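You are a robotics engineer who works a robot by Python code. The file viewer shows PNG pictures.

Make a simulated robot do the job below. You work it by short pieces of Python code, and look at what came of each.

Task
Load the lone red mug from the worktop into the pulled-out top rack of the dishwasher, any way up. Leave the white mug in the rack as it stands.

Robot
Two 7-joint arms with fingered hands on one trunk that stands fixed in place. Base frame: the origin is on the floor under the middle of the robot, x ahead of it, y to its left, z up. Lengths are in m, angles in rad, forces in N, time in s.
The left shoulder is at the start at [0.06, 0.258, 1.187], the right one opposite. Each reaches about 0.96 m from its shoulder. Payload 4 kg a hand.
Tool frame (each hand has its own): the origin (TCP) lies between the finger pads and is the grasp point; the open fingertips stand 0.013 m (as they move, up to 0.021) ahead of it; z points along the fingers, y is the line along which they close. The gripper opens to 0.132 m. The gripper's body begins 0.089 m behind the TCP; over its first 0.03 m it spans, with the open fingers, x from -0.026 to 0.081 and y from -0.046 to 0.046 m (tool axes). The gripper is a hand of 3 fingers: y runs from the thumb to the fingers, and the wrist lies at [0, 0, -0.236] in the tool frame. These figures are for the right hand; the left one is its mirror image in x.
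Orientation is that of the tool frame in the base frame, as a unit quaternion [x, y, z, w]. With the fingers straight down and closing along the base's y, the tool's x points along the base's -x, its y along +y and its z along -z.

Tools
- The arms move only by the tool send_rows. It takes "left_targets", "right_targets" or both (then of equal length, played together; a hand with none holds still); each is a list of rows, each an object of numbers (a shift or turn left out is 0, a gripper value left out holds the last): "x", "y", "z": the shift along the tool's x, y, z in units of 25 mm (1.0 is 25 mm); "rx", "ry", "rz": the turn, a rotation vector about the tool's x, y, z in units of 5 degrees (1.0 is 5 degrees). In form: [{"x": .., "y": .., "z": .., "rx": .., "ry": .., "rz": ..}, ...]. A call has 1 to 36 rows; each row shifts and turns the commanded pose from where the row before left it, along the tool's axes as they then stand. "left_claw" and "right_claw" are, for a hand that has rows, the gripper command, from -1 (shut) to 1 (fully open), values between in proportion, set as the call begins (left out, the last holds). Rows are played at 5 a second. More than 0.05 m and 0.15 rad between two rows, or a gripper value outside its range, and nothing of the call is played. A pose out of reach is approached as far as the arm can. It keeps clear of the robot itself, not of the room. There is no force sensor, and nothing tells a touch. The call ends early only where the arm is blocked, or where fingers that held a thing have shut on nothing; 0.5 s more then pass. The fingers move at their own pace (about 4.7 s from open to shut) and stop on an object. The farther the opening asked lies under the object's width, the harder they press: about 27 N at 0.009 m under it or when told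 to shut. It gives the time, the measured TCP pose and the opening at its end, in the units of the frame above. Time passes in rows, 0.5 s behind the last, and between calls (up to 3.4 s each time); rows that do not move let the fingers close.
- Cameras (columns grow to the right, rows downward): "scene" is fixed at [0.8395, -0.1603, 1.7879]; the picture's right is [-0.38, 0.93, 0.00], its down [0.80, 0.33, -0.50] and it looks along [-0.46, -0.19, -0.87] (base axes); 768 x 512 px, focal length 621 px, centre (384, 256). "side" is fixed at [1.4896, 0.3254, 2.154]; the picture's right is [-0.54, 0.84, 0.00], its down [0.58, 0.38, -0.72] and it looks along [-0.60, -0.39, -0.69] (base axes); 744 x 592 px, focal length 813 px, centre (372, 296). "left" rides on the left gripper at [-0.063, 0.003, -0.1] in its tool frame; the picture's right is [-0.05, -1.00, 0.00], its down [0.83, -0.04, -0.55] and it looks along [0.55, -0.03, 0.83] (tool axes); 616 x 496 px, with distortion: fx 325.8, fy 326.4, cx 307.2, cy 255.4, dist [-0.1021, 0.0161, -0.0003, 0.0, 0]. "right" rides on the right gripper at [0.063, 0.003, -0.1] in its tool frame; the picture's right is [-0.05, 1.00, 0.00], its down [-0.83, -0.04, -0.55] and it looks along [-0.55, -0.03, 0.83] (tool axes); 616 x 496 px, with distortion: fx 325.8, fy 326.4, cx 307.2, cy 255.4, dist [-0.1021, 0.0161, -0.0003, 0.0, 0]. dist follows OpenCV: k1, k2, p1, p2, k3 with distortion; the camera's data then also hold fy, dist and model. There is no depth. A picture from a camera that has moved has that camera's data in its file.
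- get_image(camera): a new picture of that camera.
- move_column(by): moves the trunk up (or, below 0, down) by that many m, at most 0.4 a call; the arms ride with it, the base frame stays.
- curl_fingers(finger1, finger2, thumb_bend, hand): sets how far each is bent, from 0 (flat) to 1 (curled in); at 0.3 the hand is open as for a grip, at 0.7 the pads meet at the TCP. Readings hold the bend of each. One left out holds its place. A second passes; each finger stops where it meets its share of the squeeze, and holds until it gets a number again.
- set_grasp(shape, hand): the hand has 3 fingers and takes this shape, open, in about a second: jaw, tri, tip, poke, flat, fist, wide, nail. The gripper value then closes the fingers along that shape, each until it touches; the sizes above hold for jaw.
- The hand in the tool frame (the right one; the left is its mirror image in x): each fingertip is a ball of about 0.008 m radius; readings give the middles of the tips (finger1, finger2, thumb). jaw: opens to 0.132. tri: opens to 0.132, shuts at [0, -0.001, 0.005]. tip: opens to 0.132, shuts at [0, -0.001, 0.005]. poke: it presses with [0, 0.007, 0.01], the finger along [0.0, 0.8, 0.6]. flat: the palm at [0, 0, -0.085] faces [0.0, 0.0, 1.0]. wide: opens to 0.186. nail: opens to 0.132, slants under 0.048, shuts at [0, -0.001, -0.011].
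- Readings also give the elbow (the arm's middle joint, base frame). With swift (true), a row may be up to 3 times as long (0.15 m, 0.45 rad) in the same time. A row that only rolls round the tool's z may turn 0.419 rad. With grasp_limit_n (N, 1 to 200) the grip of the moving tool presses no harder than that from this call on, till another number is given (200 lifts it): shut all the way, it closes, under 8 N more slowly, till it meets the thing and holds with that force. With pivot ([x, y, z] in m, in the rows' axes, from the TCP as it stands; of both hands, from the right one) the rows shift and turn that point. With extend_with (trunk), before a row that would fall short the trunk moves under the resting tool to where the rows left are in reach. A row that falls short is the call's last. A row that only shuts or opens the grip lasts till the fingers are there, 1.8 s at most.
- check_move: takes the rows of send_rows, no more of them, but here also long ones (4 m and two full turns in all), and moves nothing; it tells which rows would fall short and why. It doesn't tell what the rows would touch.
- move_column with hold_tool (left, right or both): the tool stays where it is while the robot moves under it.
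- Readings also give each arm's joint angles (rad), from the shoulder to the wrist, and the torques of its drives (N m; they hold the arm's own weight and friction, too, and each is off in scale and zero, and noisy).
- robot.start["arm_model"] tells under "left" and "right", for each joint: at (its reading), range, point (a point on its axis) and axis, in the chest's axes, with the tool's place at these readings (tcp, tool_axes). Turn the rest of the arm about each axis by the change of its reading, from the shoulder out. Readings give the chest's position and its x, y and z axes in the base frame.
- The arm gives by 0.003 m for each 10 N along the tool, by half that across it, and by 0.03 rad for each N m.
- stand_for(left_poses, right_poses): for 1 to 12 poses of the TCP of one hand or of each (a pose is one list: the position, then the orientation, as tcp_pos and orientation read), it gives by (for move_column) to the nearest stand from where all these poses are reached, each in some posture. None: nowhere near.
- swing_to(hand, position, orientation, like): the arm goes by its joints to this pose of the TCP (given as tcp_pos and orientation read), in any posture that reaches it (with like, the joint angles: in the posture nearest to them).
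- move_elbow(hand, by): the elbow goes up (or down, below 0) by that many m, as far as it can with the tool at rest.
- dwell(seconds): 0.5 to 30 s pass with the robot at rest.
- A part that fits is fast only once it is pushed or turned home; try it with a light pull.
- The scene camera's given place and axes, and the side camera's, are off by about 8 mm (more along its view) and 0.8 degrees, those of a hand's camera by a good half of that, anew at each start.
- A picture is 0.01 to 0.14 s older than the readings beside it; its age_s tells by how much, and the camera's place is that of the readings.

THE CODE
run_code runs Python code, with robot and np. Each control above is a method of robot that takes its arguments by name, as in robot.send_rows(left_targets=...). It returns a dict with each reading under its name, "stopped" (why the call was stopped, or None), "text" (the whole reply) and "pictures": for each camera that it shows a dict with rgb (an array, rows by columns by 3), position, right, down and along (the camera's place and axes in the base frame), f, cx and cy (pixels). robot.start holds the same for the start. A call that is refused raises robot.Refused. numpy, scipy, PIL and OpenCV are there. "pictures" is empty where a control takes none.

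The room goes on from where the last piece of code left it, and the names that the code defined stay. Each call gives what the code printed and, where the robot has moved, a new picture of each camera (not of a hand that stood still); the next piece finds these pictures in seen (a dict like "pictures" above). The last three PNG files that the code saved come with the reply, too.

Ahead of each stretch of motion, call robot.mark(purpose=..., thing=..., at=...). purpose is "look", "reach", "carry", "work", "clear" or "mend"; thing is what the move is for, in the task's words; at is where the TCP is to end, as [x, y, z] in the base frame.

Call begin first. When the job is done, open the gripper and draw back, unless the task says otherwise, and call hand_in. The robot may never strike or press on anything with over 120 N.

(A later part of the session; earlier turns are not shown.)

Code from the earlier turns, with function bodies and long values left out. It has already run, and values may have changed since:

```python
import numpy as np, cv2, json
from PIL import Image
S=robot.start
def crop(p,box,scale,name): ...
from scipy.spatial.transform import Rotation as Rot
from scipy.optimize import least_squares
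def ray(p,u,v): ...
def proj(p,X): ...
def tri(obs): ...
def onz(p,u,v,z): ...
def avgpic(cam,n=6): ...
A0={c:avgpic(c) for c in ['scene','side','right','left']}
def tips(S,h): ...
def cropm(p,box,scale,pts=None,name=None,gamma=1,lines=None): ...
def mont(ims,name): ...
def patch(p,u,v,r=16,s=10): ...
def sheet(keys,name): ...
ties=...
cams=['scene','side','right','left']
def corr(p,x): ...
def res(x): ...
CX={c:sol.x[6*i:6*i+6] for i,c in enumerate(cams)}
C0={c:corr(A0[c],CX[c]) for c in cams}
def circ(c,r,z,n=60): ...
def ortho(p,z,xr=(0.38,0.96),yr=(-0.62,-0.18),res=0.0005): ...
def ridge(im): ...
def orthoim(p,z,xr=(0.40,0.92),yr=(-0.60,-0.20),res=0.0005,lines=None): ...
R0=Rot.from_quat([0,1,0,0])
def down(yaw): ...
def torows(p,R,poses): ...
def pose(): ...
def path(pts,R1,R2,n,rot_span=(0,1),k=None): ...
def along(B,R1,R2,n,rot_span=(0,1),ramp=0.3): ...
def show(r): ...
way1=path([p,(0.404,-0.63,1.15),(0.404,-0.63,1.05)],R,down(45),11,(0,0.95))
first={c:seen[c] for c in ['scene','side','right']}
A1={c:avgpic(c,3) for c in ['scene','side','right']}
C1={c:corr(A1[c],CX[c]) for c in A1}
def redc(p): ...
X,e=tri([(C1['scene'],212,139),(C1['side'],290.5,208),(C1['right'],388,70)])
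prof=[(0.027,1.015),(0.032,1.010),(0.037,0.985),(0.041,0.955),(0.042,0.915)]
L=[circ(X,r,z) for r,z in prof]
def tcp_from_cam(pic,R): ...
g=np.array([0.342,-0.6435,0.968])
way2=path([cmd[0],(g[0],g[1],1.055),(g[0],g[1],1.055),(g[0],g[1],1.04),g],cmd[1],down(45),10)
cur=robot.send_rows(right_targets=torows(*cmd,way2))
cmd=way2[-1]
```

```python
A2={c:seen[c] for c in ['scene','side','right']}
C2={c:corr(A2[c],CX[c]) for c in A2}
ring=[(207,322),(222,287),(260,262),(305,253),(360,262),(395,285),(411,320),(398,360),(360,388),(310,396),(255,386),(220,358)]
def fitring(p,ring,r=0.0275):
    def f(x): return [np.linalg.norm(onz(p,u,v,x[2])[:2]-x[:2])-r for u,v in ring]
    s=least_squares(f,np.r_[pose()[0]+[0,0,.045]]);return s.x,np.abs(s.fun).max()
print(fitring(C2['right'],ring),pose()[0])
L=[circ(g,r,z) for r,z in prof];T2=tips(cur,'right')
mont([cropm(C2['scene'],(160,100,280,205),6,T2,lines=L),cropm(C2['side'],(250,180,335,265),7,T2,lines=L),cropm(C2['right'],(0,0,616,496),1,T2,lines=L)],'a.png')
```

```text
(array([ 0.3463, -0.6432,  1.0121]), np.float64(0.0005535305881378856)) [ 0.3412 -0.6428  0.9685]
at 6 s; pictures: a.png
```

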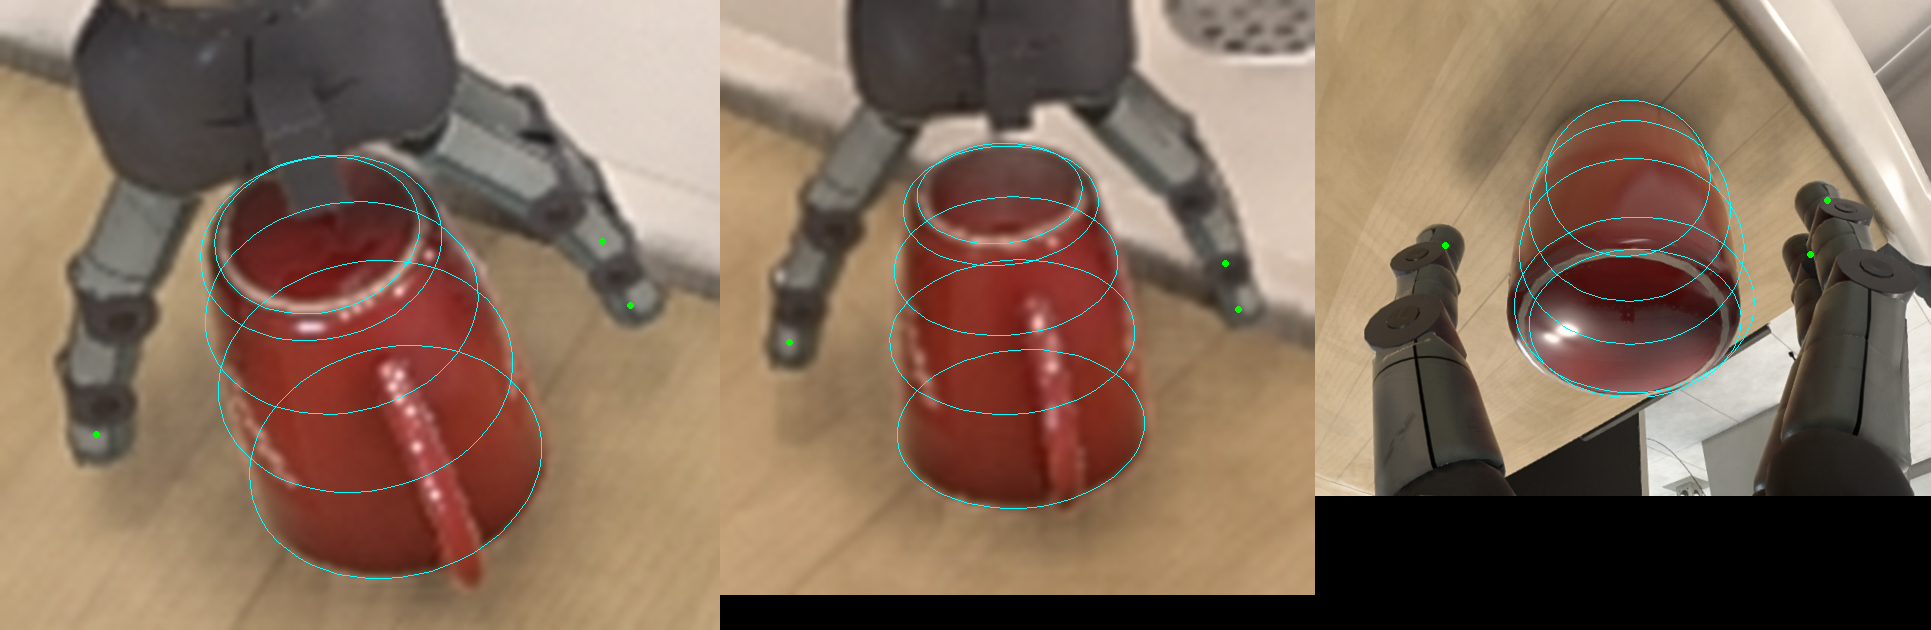

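```python
cur=robot.send_rows(right_targets=[{"z":0.0}]*3,right_claw=-1,grasp_limit_n=20);show(cur)
```

```text
stopped None
time_s 10.0
right_tcp_pos [0.3424, -0.6427, 0.9673]
right_orientation [-0.384, 0.923, -0.002, 0.001]
right_opening 0.069
right_bend [0.5, 0.5, 0.48]
right_fingertips [[0.0119, 0.0412, 0.004], [-0.0118, 0.0424, 0.0054], [0.0, -0.0449, 0.0041]]
right_joint angles [0.853, 2.072, -1.021, 1.717, -1.223, 1.276, 0.49]
right_joint torques [3.88, 12.86, 9.4, -2.67, 1.35, -0.09, 0.07]
right_elbow [-0.018, -0.5708, 1.3036]
chest position [0.0242, -0.003, 1.1916]
at 10 s; pictures: scene, right, side
```

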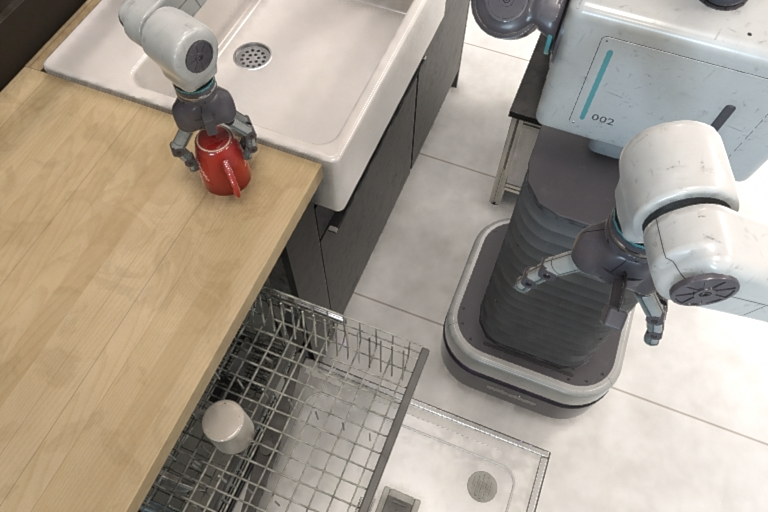

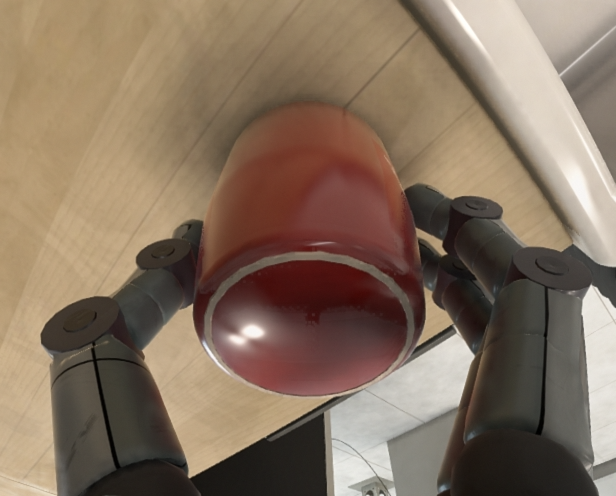

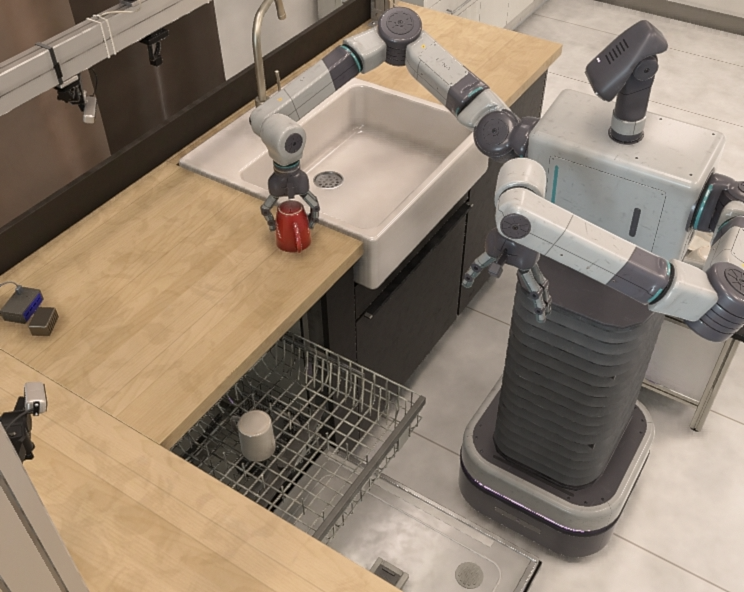

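```python
G=seen['right'];gz=cur['right_tcp_pos'][2]
robot.mark(purpose="carry",thing="red mug",at=[0.675,-0.363,0.633])
way3=path([cmd[0],cmd[0]+[0,0,0.035],cmd[0]+[0.008,0.010,0.05]],cmd[1],cmd[1],5)
cur=robot.send_rows(right_targets=torows(*cmd,way3));show(cur);cmd=way3[-1]
mont([Image.fromarray(G['rgb']),Image.fromarray(seen['right']['rgb'])],'a.png') if False else None
```

```text
stopped None
time_s 11.4
right_tcp_pos [0.351, -0.6338, 1.019]
right_orientation [-0.384, 0.923, -0.002, 0.001]
right_opening 0.069
right_bend [0.5, 0.5, 0.48]
right_fingertips [[0.0119, 0.0412, 0.004], [-0.0118, 0.0424, 0.0054], [0.0, -0.0449, 0.0041]]
right_joint angles [0.862, 2.079, -0.902, 1.705, -1.211, 1.403, 0.517]
right_joint torques [4.38, 13.24, 10.03, -3.21, 1.34, -0.03, 0.1]
right_elbow [-0.0197, -0.566, 1.3074]
chest position [0.024, -0.0035, 1.1921]
at 11 s; pictures: scene, right, side
```

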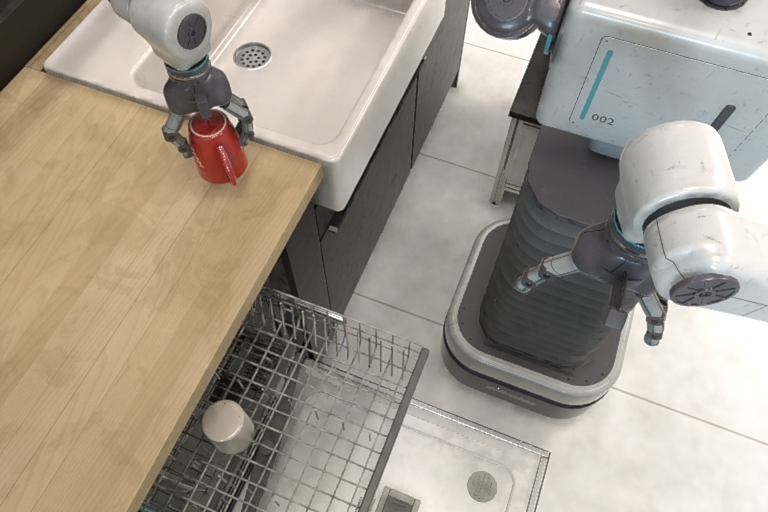

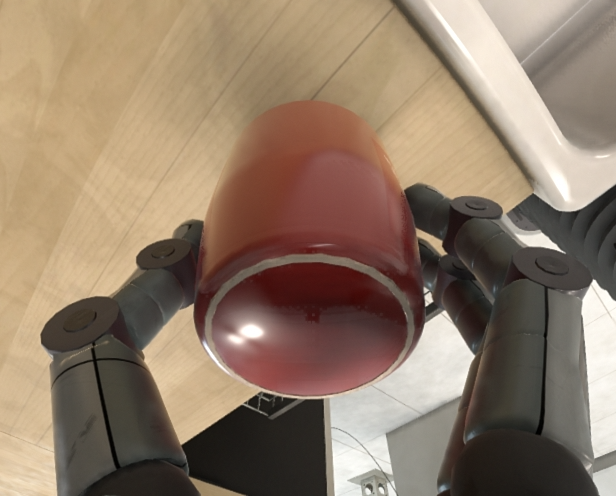

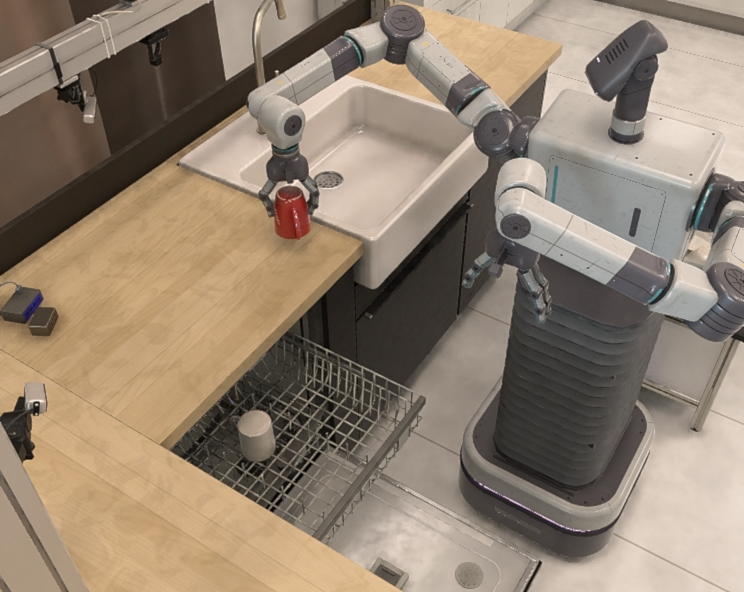

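```python
tgt=np.array([0.672,-0.363,0.633]);YAW=35
a=cmd[0];e=np.r_[tgt[:2],0.74]
way4=path([a,(0.47,-0.47,1.04),(0.62,-0.35,1.04),(tgt[0],tgt[1],0.95),e],cmd[1],down(YAW),22,(0,0.8))
rows4=torows(*cmd,way4)
for q,rw in zip(way4,rows4): print(q[0],round(25*np.linalg.norm([rw['x'],rw['y'],rw['z']]),1))
print(robot.check_move(right_targets=torows(*cmd,way4+[(tgt-[0,0,0.008],down(YAW))]))['text'])
```

```text
[ 0.3525 -0.6301  1.0185] 4.3
[ 0.3601 -0.62    1.0198] 12.7
[ 0.3725 -0.6039  1.0218] 20.3
[ 0.3893 -0.5831  1.0241] 26.9
[ 0.4098 -0.5588  1.0262] 31.9
[ 0.4332 -0.5328  1.0278] 35.1
[ 0.4583 -0.5065  1.0282] 36.3
[ 0.4842 -0.4812  1.0269] 36.3
[ 0.5109 -0.4568  1.0235] 36.3
[ 0.5383 -0.4339  1.017 ] 36.3
[ 0.5658 -0.4129  1.0063] 36.3
[ 0.5926 -0.3948  0.9899] 36.2
[ 0.6169 -0.3807  0.967 ] 36.2
[ 0.6366 -0.3714  0.9381] 36.2
[ 0.6509 -0.3661  0.9052] 36.2
[ 0.6606 -0.3637  0.8704] 36.3
[ 0.6666 -0.3629  0.8358] 35.1
[ 0.6698 -0.3628  0.8041] 31.9
[ 0.6713 -0.3629  0.7773] 26.9
[ 0.6719 -0.363   0.757 ] 20.3
[ 0.672  -0.363   0.7443] 12.7
[ 0.672 -0.363  0.74 ] 4.3
every row is in reach
right fingertips at the last pose, as now bent (base frame): [[0.64, -0.336, 0.621], [0.659, -0.322, 0.621], [0.699, -0.4, 0.622]]
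at 11 s; pictures: scene, side
```

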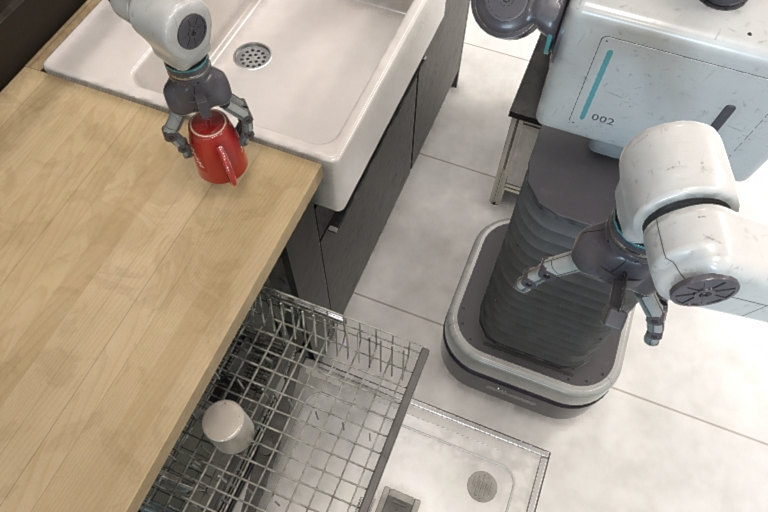

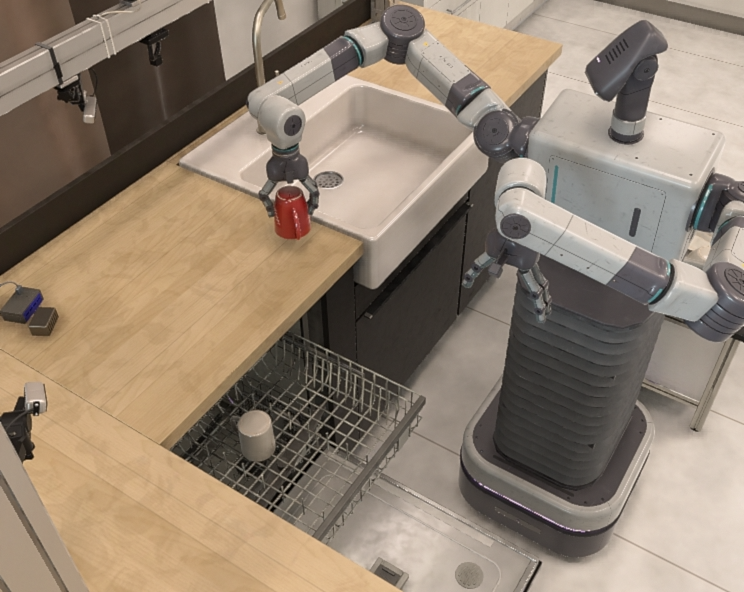

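```python
tgt=np.array([0.680,-0.363,0.633])
way4=path([a,(0.47,-0.47,1.04),(0.625,-0.35,1.04),(tgt[0],tgt[1],0.95),np.r_[tgt[:2],0.74]],cmd[1],down(YAW),22,(0,0.8))
t=robot.check_move(right_targets=torows(*cmd,way4+[(tgt-[0,0,0.008],down(YAW))]))['text'];print(t)
if t.startswith('every row is in reach'):
    robot.mark(purpose="carry",thing="red mug",at=[float(v) for v in tgt])
    cur=robot.send_rows(right_targets=torows(*cmd,way4));show(cur);cmd=way4[-1]
```

```text
every row is in reach
right fingertips at the last pose, as now bent (base frame): [[0.647, -0.336, 0.621], [0.666, -0.321, 0.621], [0.706, -0.4, 0.622]]
stopped None
time_s 16.2
right_tcp_pos [0.6816, -0.3628, 0.7398]
right_orientation [-0.302, 0.953, 0.0, -0.001]
right_opening 0.0689
right_bend [0.5, 0.5, 0.48]
right_fingertips [[0.0119, 0.0412, 0.004], [-0.0118, 0.0424, 0.0054], [0.0, -0.0449, 0.0041]]
right_joint angles [1.157, 0.627, -0.979, 0.833, -2.058, 1.431, 1.061]
right_joint torques [22.27, 4.62, 7.62, 4.16, 1.31, -0.11, 0.09]
right_elbow [0.3129, -0.4351, 1.0469]
chest position [0.028, -0.0019, 1.1917]
at 16 s; pictures: scene, right, side
```

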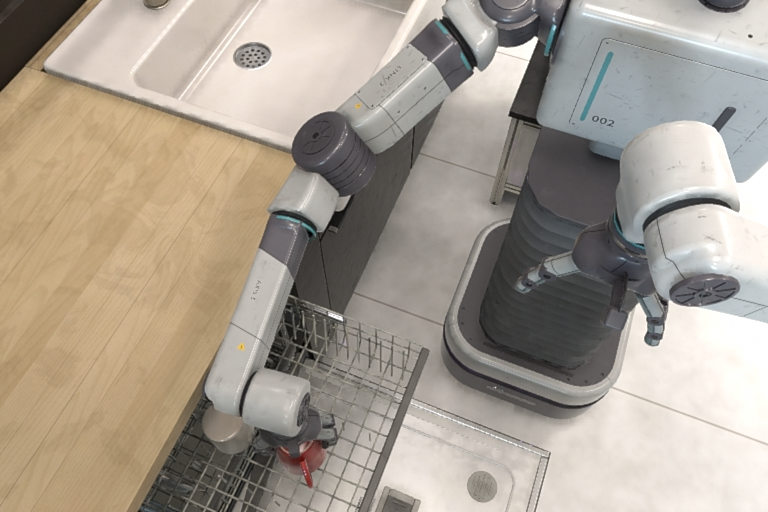

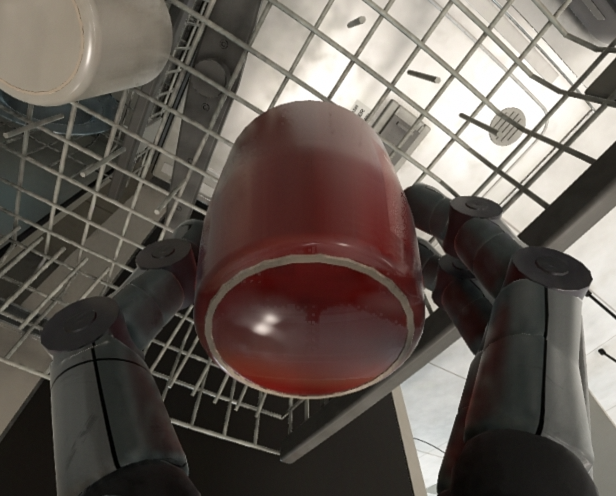

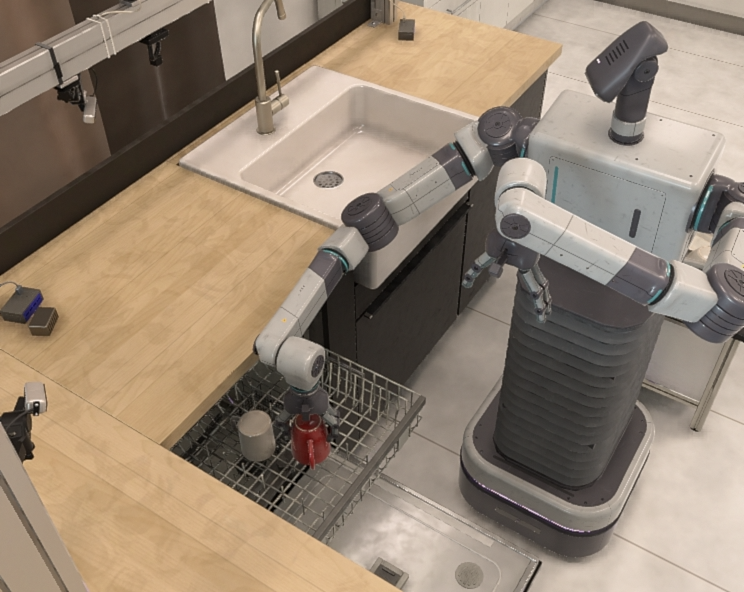

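```python
A3={c:avgpic(c,3) for c in ['scene','side','right','left']}
C3={c:corr(A3[c],CX[c]) for c in A3}
for uv,z in [((205,388),0.976),((232,320),0.99),((258,250),1.01),((271,207),1.02),((292,150),1.08)]: print(uv,onz(C3['scene'],*uv,z))
M=S['arm_model']['right']
def fk(q,r):
    pts=np.array(M['point']+[M['tcp']]);ax=np.array(M['axis']);Rt=np.array(M['tool_axes']).T
    for i in range(7):
        Ri=Rot.from_rotvec(ax[i]*(q[i]-M['at'][i]))
        pts[i+1:]=Ri.apply(pts[i+1:]-pts[i])+pts[i]
        if i<6: ax[i+1:]=Ri.apply(ax[i+1:])
        Rt=Ri.as_matrix()@Rt
    Cm=np.array(r['chest axes']).T
    return pts@Cm.T+r['chest position'],ax@Cm.T,Cm@Rt
q=np.array(cur['right_joint angles']);pts,ax,Rt=fk(q,cur);print(pts,ax,sep='\n')
p0=pts[-1].copy();qq=q.copy()
for dz in np.linspace(0.01,0.11,11):
    def f(x):
        P_,_,R_=fk(x,cur);return np.r_[(P_[-1]-(p0-[0,0,dz]))*1000,Rot.from_matrix(R_@Rt.T).as_rotvec()*300,(x-qq)]
    qq=least_squares(f,qq).x;P_,A_,_=fk(qq,cur);print(round(dz,2),qq.round(2),P_[3],P_[4],A_[5])
mont([orthoim(C3['right'],0.578,(0.55,0.85),(-0.58,-0.22),0.0004),orthoim(C0['right'],0.578,(0.55,0.85),(-0.58,-0.22),0.0004)],'a.png')
cropm(C3['scene'],(170,270,400,512),4,None,'b.png')
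cropm(C3['left'],(0,0,616,496),2,None,'c.png')
```

```text
(205, 388) [ 0.6983 -0.4649  0.976 ]
(232, 320) [ 0.6013 -0.4735  0.99  ]
(258, 250) [ 0.4959 -0.4837  1.01  ]
(271, 207) [ 0.427  -0.4958  1.02  ]
(292, 150) [ 0.359  -0.4863  1.08  ]
[[ 0.0631 -0.1841  1.1867]
 [ 0.0631 -0.2576  1.1867]
 [ 0.1328 -0.3174  1.1425]
 [ 0.3177 -0.4358  1.046 ]
 [ 0.436  -0.4515  1.0152]
 [ 0.6788 -0.3607  0.9804]
 [ 0.6789 -0.3608  0.9255]
 [ 0.6795 -0.3611  0.7441]]
[[ 0.     -1.      0.0004]
 [-0.5359 -0.0004 -0.8443]
 [ 0.6837 -0.5868 -0.4338]
 [ 0.1686 -0.4513  0.8763]
 [ 0.9852  0.1027 -0.1366]
 [-0.104   0.9946 -0.002 ]
 [ 0.003  -0.0017 -1.    ]]
0.01 [ 1.15  0.62 -0.98  0.81 -2.06  1.41  1.05] [ 0.3183 -0.4324  1.0429] [ 0.4359 -0.4492  1.0098] [-0.0949  0.9955 -0.002 ]
0.02 [ 1.14  0.6  -0.98  0.79 -2.06  1.39  1.04] [ 0.3191 -0.4287  1.0398] [ 0.4358 -0.4467  1.0045] [-0.0851  0.9964 -0.0019]
0.03 [ 1.14  0.59 -0.98  0.76 -2.07  1.37  1.03] [ 0.32   -0.4248  1.0369] [ 0.4358 -0.444   0.9993] [-0.0744  0.9972 -0.0019]
0.04 [ 1.13  0.58 -0.98  0.73 -2.07  1.35  1.02] [ 0.321  -0.4205  1.034 ] [ 0.4358 -0.4411  0.9941] [-0.0627  0.998  -0.0019]
0.05 [ 1.12  0.56 -0.98  0.7  -2.07  1.34  1.01] [ 0.3222 -0.4159  1.0312] [ 0.4359 -0.4379  0.989 ] [-0.05    0.9988 -0.0018]
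0.06 [ 1.12  0.54 -0.98  0.67 -2.08  1.31  0.99] [ 0.3236 -0.4109  1.0285] [ 0.4361 -0.4345  0.984 ] [-0.0361  0.9994 -0.0018]
0.07 [ 1.12  0.53 -0.98  0.63 -2.08  1.29  0.98] [ 0.3252 -0.4054  1.0259] [ 0.4363 -0.4307  0.979 ] [-0.0207  0.9998 -0.0017]
0.08 [ 1.11  0.51 -0.98  0.59 -2.08  1.27  0.96] [ 0.3271 -0.3993  1.0236] [ 0.4367 -0.4265  0.9743] [-0.0036  1.     -0.0017]
0.09 [ 1.11  0.48 -0.98  0.55 -2.08  1.25  0.94] [ 0.3293 -0.3927  1.0214] [ 0.4372 -0.4219  0.9696] [ 0.0156  0.9999 -0.0016]
0.1 [ 1.11  0.46 -0.98  0.5  -2.08  1.23  0.92] [ 0.3318 -0.3852  1.0197] [ 0.4378 -0.4167  0.9653] [ 0.0374  0.9993 -0.0016]
0.11 [ 1.11  0.43 -0.97  0.44 -2.09  1.2   0.89] [ 0.3349 -0.3766  1.0183] [ 0.4387 -0.4107  0.9612] [ 0.0629  0.998  -0.0015]
at 16 s; pictures: a.png, b.png, c.png
```

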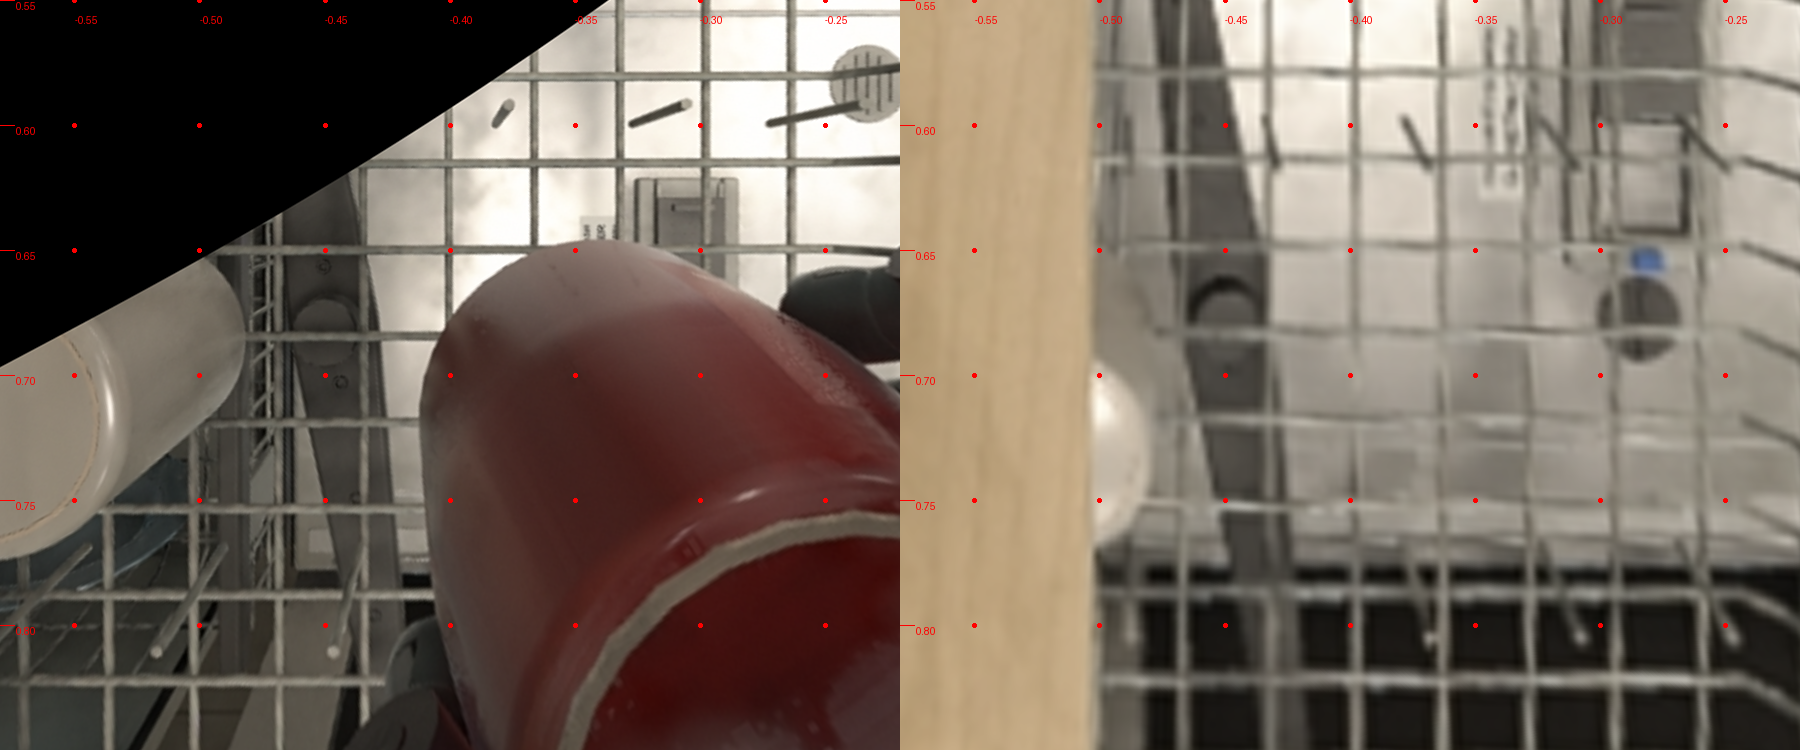

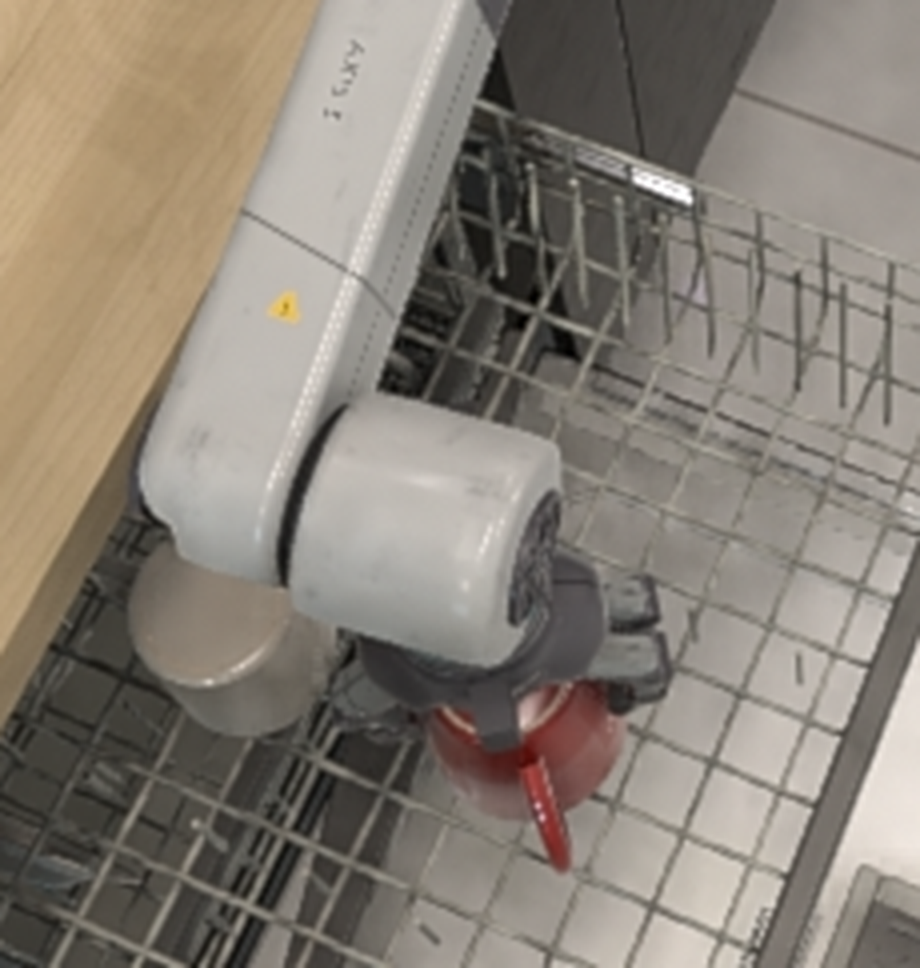

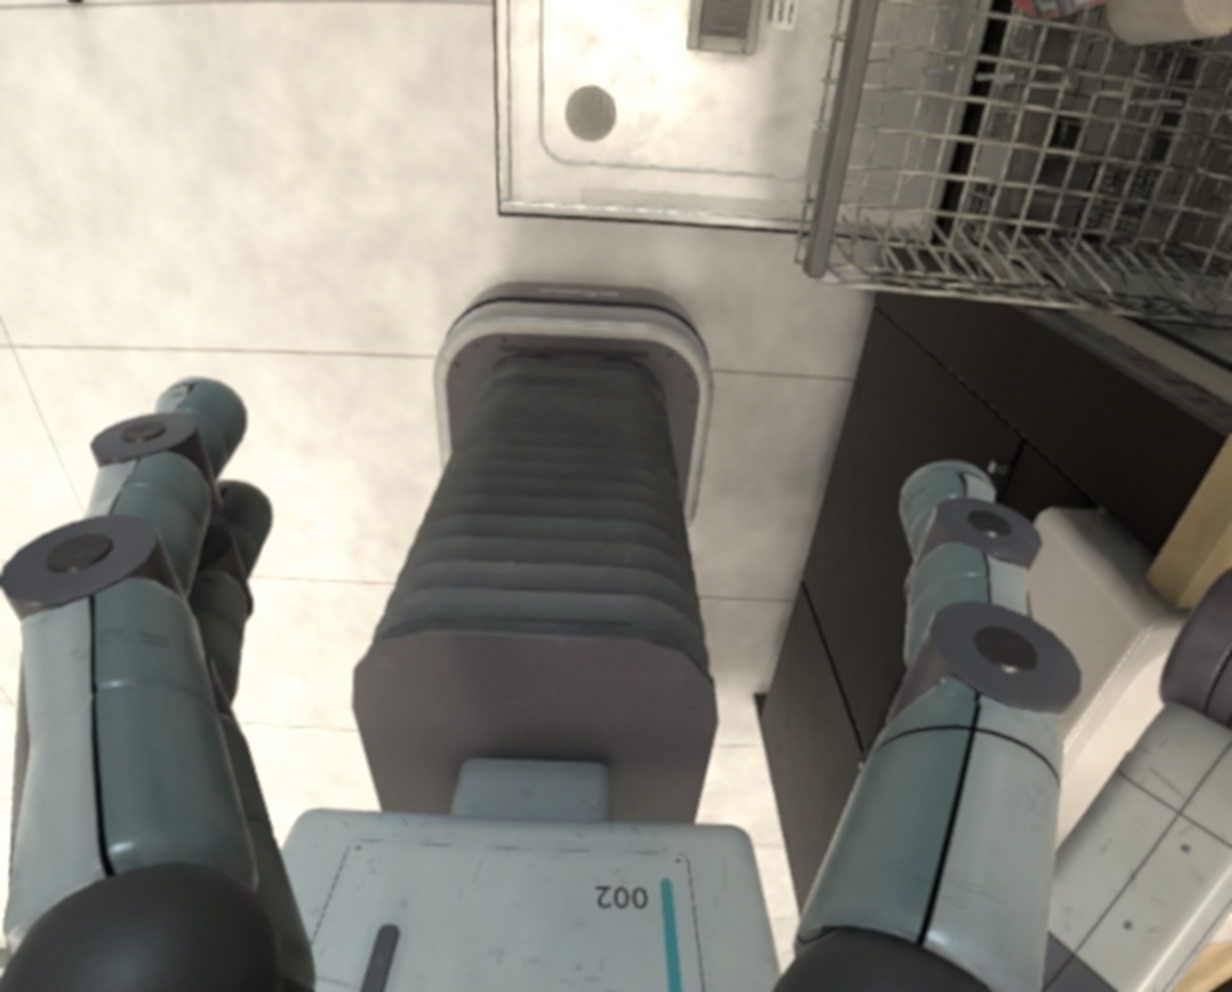

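```python
CG=corr(G,CX['right'])
print('cam z - tcp z',G['position'][2]-gz,A3['right']['position'][2]-cur['right_tcp_pos'][2])
def spacing(p,z,xr,yr,axis):
    im=ortho(p,z,xr,yr,0.0004);g=cv2.cvtColor(im,cv2.COLOR_RGB2GRAY)
    d=np.minimum(np.abs(g.astype(float)-cv2.medianBlur(g,31)),40)
    pr=np.median(d,axis=1-axis);pr-=pr.mean();c=(xr[0] if axis==0 else yr[0])+np.arange(len(pr))*0.0004
    ss=np.arange(0.033,0.036,0.00001)
    sc=[sum(abs((pr*np.exp(2j*np.pi*k*c/s)).sum())**2 for k in (2,3,4,5)) for s in ss];return round(ss[np.argmax(sc)],5)
for c in cams: print(c,spacing(C0[c],0.578,(0.49,0.80) if c!='left' else (0.49,0.63),(-0.47,-0.30),0),spacing(C0[c],0.578,(0.47,0.58),(-0.485,-0.28),1))
print('new',spacing(C3['right'],0.578,(0.63,0.80),(-0.47,-0.42),0),spacing(C3['right'],0.578,(0.60,0.645),(-0.42,-0.28),1))
# worktop height from the hand pictures
def hp(im):
    g=cv2.cvtColor(im,cv2.COLOR_RGB2GRAY).astype('f4');return cv2.GaussianBlur(g,(0,0),1.2)-cv2.GaussianBlur(g,(0,0),6)
xr,yr=(0.25,0.55),(-0.85,-0.47)
mont([orthoim(p_,0.914,xr,yr,0.0006) for p_ in (C0['right'],C1['right'],CG)],'a.png')
print(tri([(C1['right'],567,120),(C0['scene'],*ties['wt']['scene']),(C0['side'],*ties['wt']['side']),(C0['left'],*ties['wt']['left'])]))
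```

```text
cam z - tcp z 0.10149999999999992 0.10099999999999998
scene 0.03463 0.03452
side 0.03464 0.03459
right 0.03469 0.03464
left 0.0347 0.03459
new 0.0346 0.0341
(array([ 0.2552, -0.5012,  0.9149]), [0.0005, 0.0006, 0.0011, 0.0006])
at 16 s; pictures: a.png
```

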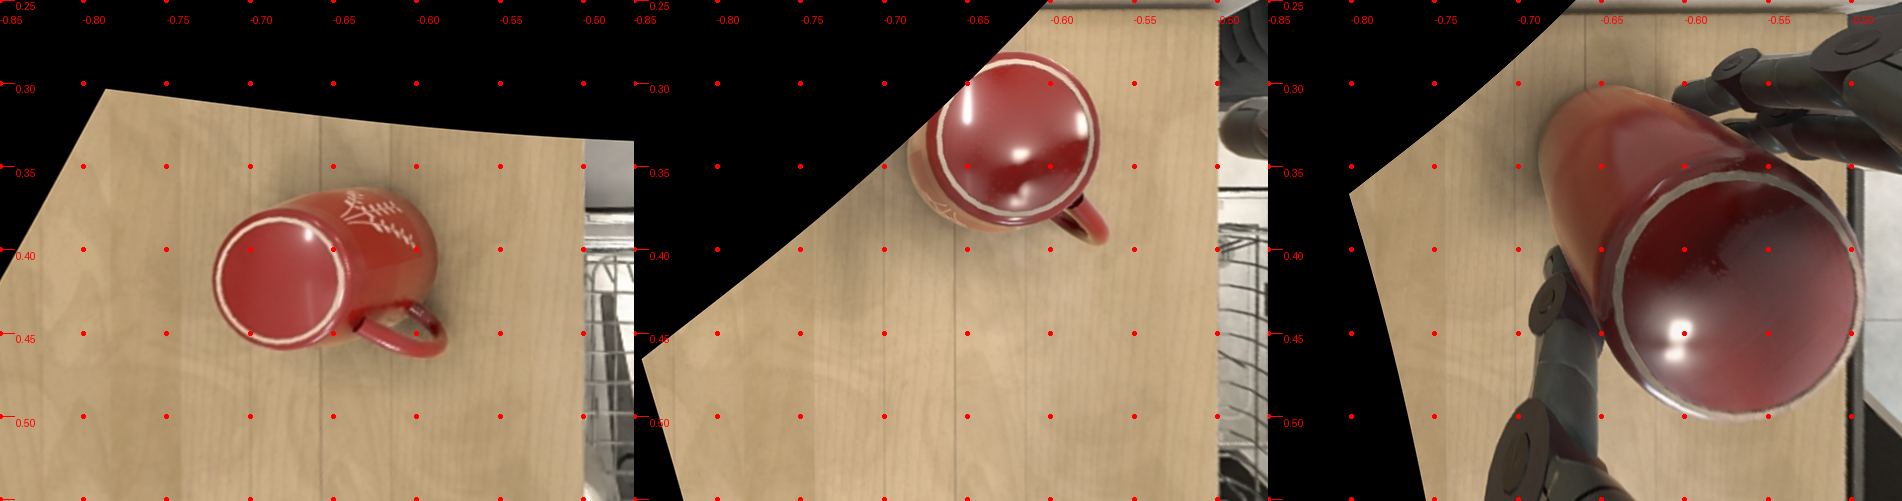

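```python
tgt=np.array([0.680,-0.351,0.6325])
way5=path([cmd[0],(tgt[0],tgt[1],0.70),(tgt[0],tgt[1],0.68),tgt],cmd[1],cmd[1],200)
B=np.array([w[0] for w in way5])
zs=[0.735,0.722,0.703,0.683,0.666,0.653,0.644,0.6385,0.635,0.6325]
way5=[(np.array([np.interp(z,B[::-1,2],B[::-1,0]),np.interp(z,B[::-1,2],B[::-1,1]),z]),cmd[1]) for z in zs]
H=A3['right']
robot.mark(purpose="carry",thing="red mug",at=[float(v) for v in tgt])
cur=robot.send_rows(right_targets=torows(*cmd,way5));show(cur);cmd=way5[-1]
```

```text
stopped None
time_s 18.4
right_tcp_pos [0.6809, -0.3514, 0.6336]
right_orientation [-0.301, 0.954, -0.001, 0.001]
right_opening 0.0689
right_bend [0.5, 0.5, 0.48]
right_fingertips [[0.0119, 0.0412, 0.004], [-0.0118, 0.0424, 0.0054], [0.0, -0.0449, 0.0041]]
right_joint angles [1.112, 0.436, -0.991, 0.476, -2.082, 1.211, 0.929]
right_joint torques [20.56, 3.08, 4.71, 4.04, 1.24, -0.16, 0.09]
right_elbow [0.3325, -0.3776, 1.018]
chest position [0.0275, -0.0015, 1.1918]
at 18 s; pictures: scene, right, side
```

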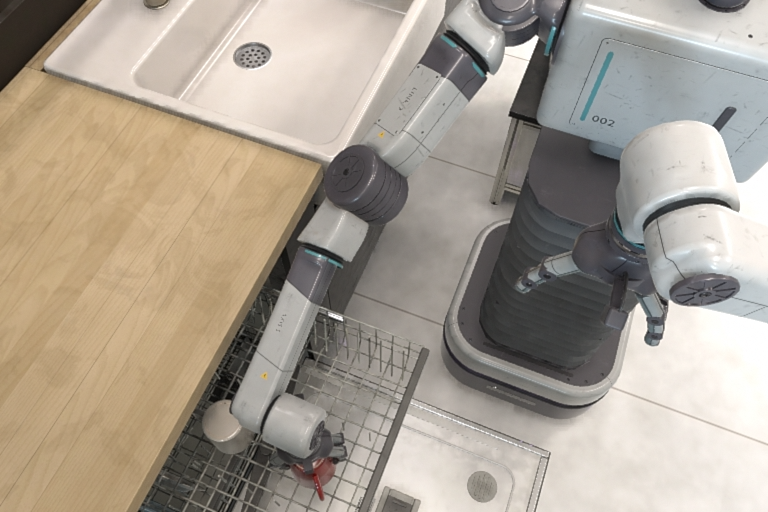

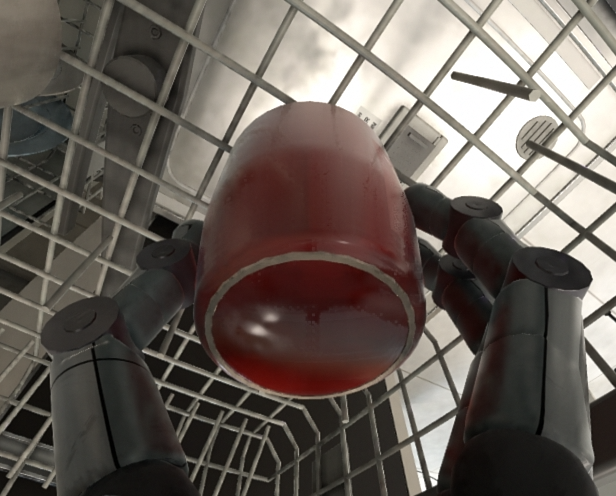

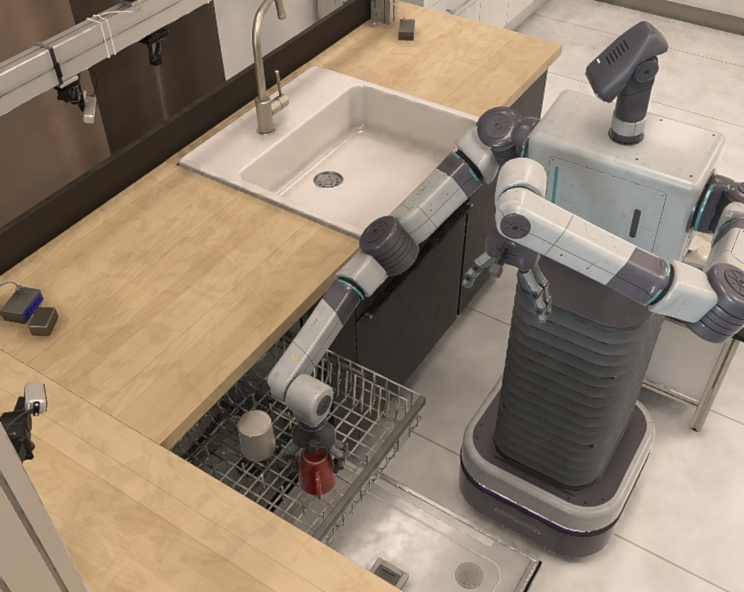

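```python
D=avgpic('right',3);CD=corr(D,CX['right'])
print(D['position'][2]-cur['right_tcp_pos'][2])
print(spacing(CD,0.578,(0.665,0.80),(-0.47,-0.425),0),spacing(CD,0.578,(0.605,0.64),(-0.385,-0.28),1))
def cr(p,b,s): return Image.fromarray(p['rgb']).crop(b).resize(((b[2]-b[0])*s,(b[3]-b[1])*s),Image.LANCZOS)
mont([cr(p_,(280,90,340,280),6) for p_ in (G,H,D)],'a.png')
mont([orthoim(CD,0.578,(0.57,0.80),(-0.50,-0.24),0.0003,lines=[circ((0.683,-0.352),0.042,0)])],'b.png')
```

```text
0.10119999999999996
0.03495 0.03429
at 18 s; pictures: a.png, b.png
```

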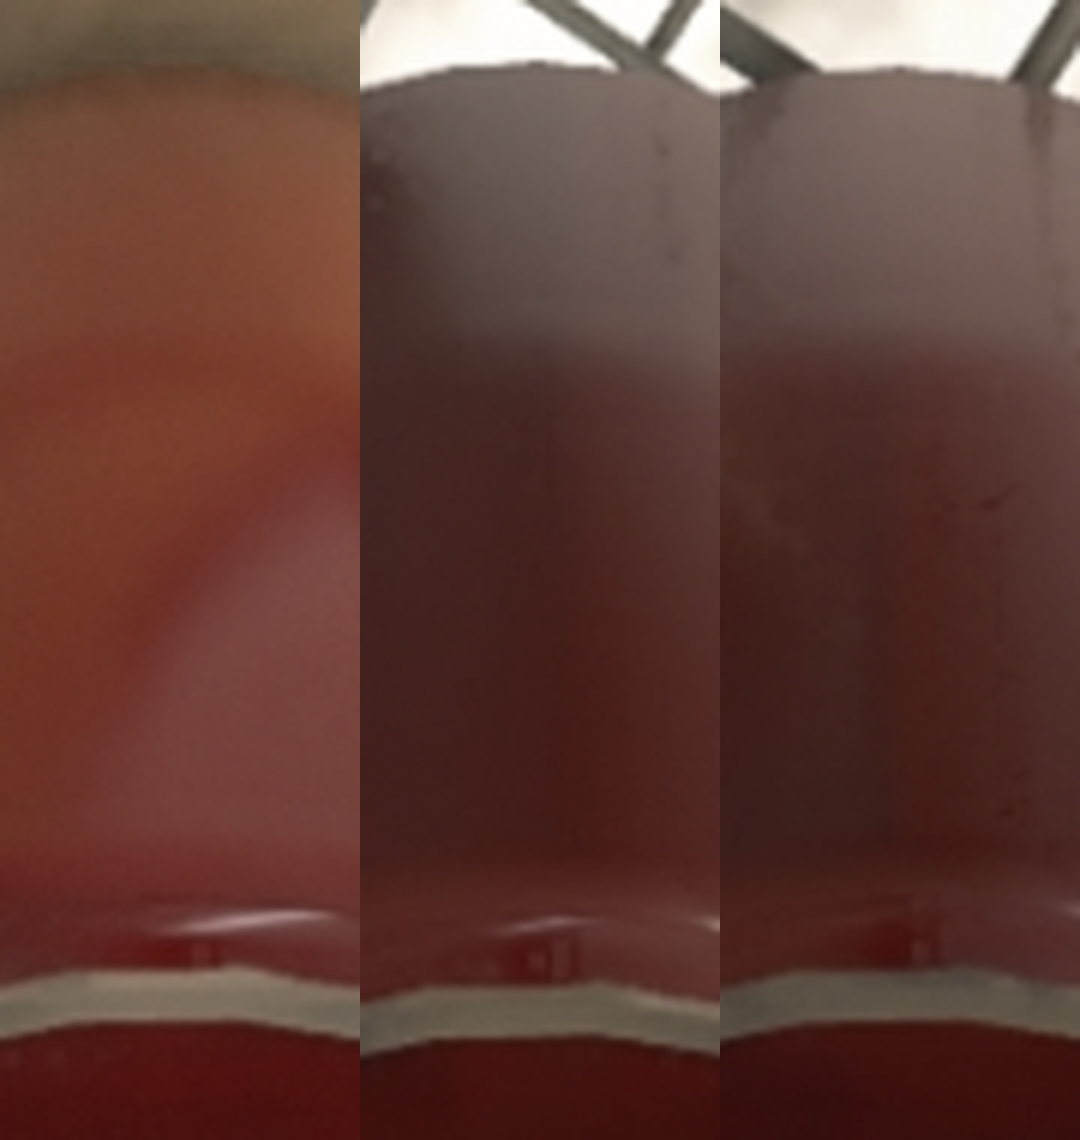

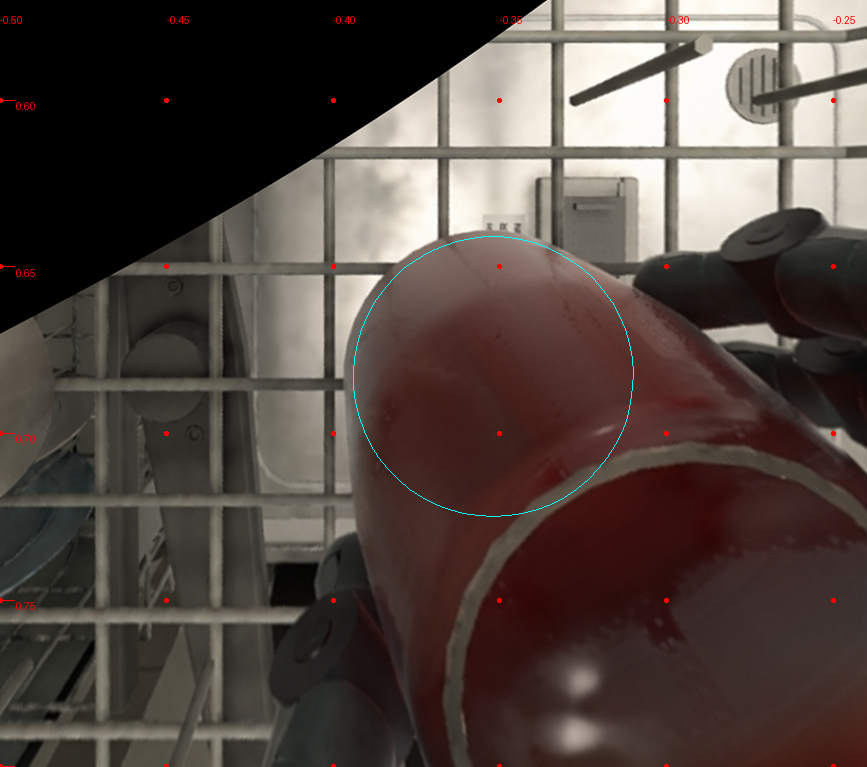

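```python
end=np.array([0.58,-0.35,0.98])
robot.mark(purpose="clear",thing="red mug",at=[float(v) for v in end])
cur=robot.send_rows(right_targets=[{"z":0.0}],right_claw=0.6);show(cur)
```

```text
stopped None
time_s 20.7
right_tcp_pos [0.6808, -0.3517, 0.6334]
right_orientation [-0.302, 0.953, 0.0, 0.0]
right_opening 0.1054
right_bend [0.38, 0.38, 0.38]
right_fingertips [[0.0124, 0.0609, 0.0054], [-0.012, 0.0604, 0.0058], [-0.0006, -0.0628, 0.004]]
right_joint angles [1.112, 0.438, -0.991, 0.478, -2.082, 1.211, 0.929]
right_joint torques [19.99, 3.83, 4.75, 3.98, 1.2, -0.03, 0.09]
right_elbow [0.3325, -0.3776, 1.018]
chest position [0.0277, -0.0014, 1.1917]
at 21 s; pictures: scene, right, side
```

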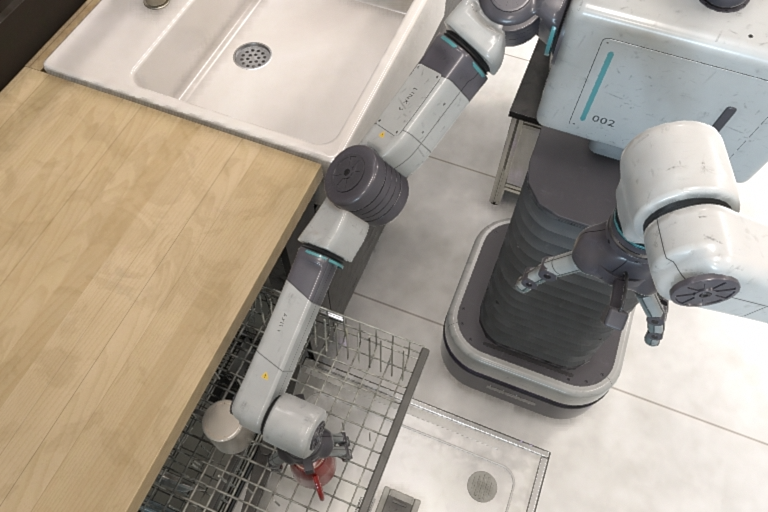

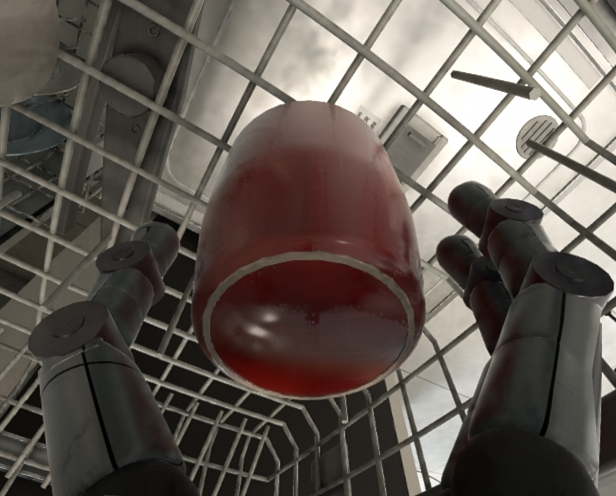

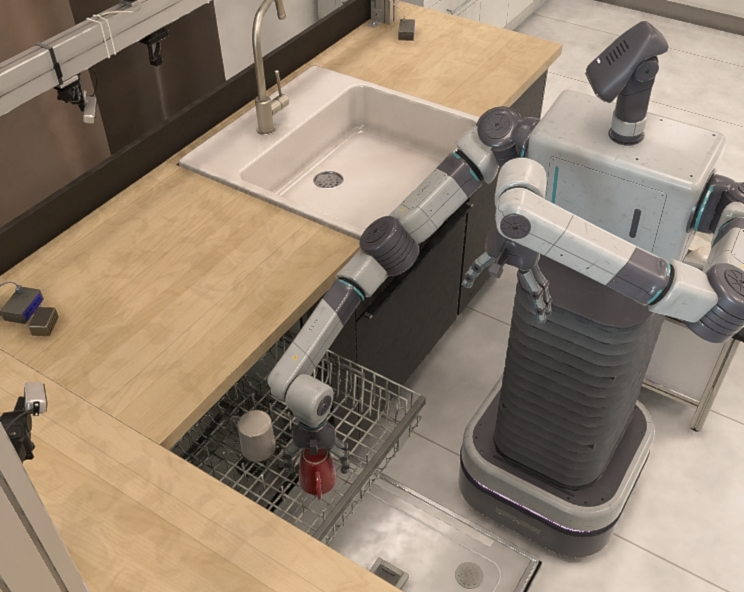

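```python
end=np.array([0.58,-0.36,0.98])
way6=path([cmd[0],cmd[0]+[0,0,0.17],cmd[0]+[0,0,0.28],end],cmd[1],cmd[1],13)
t=robot.check_move(right_targets=torows(*cmd,way6))['text'];print(t)
if t.startswith('every row is in reach'):
    robot.mark(purpose="clear",thing="red mug",at=[float(v) for v in end])
    cur=robot.send_rows(right_targets=torows(*cmd,way6),right_claw=1);show(cur);cmd=way6[-1]
    F={c:avgpic(c,3) for c in ['scene','side']};CF={c:corr(F[c],CX[c]) for c in F}
    mont([cropm(C0['side'],(160,320,440,550),3),cropm(CF['side'],(160,320,440,550),3)],'a.png')
    mont([cropm(C0['scene'],(130,270,450,512),3),cropm(CF['scene'],(130,270,450,512),3)],'b.png')
```

```text
every row is in reach
right fingertips at the last pose, as now bent (base frame): [[0.535, -0.317, 0.975], [0.555, -0.304, 0.975], [0.616, -0.41, 0.977]]
stopped None
time_s 24.3
right_tcp_pos [0.58, -0.3596, 0.9806]
right_orientation [-0.302, 0.953, 0.0, 0.0]
right_opening 0.1311
right_bend [0.3, 0.3, 0.3]
right_fingertips [[0.0117, 0.0741, 0.0049], [-0.0121, 0.0742, 0.0062], [0.0, -0.0743, 0.0037]]
right_joint angles [1.295, 0.984, -0.885, 1.501, -1.84, 1.866, 1.351]
right_joint torques [16.66, 4.23, 8.97, 1.94, 1.03, -0.11, 0.07]
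right_elbow [0.2562, -0.5296, 1.1215]
chest position [0.0258, -0.0025, 1.1918]
at 24 s; pictures: scene, right, side, a.png, b.png
```

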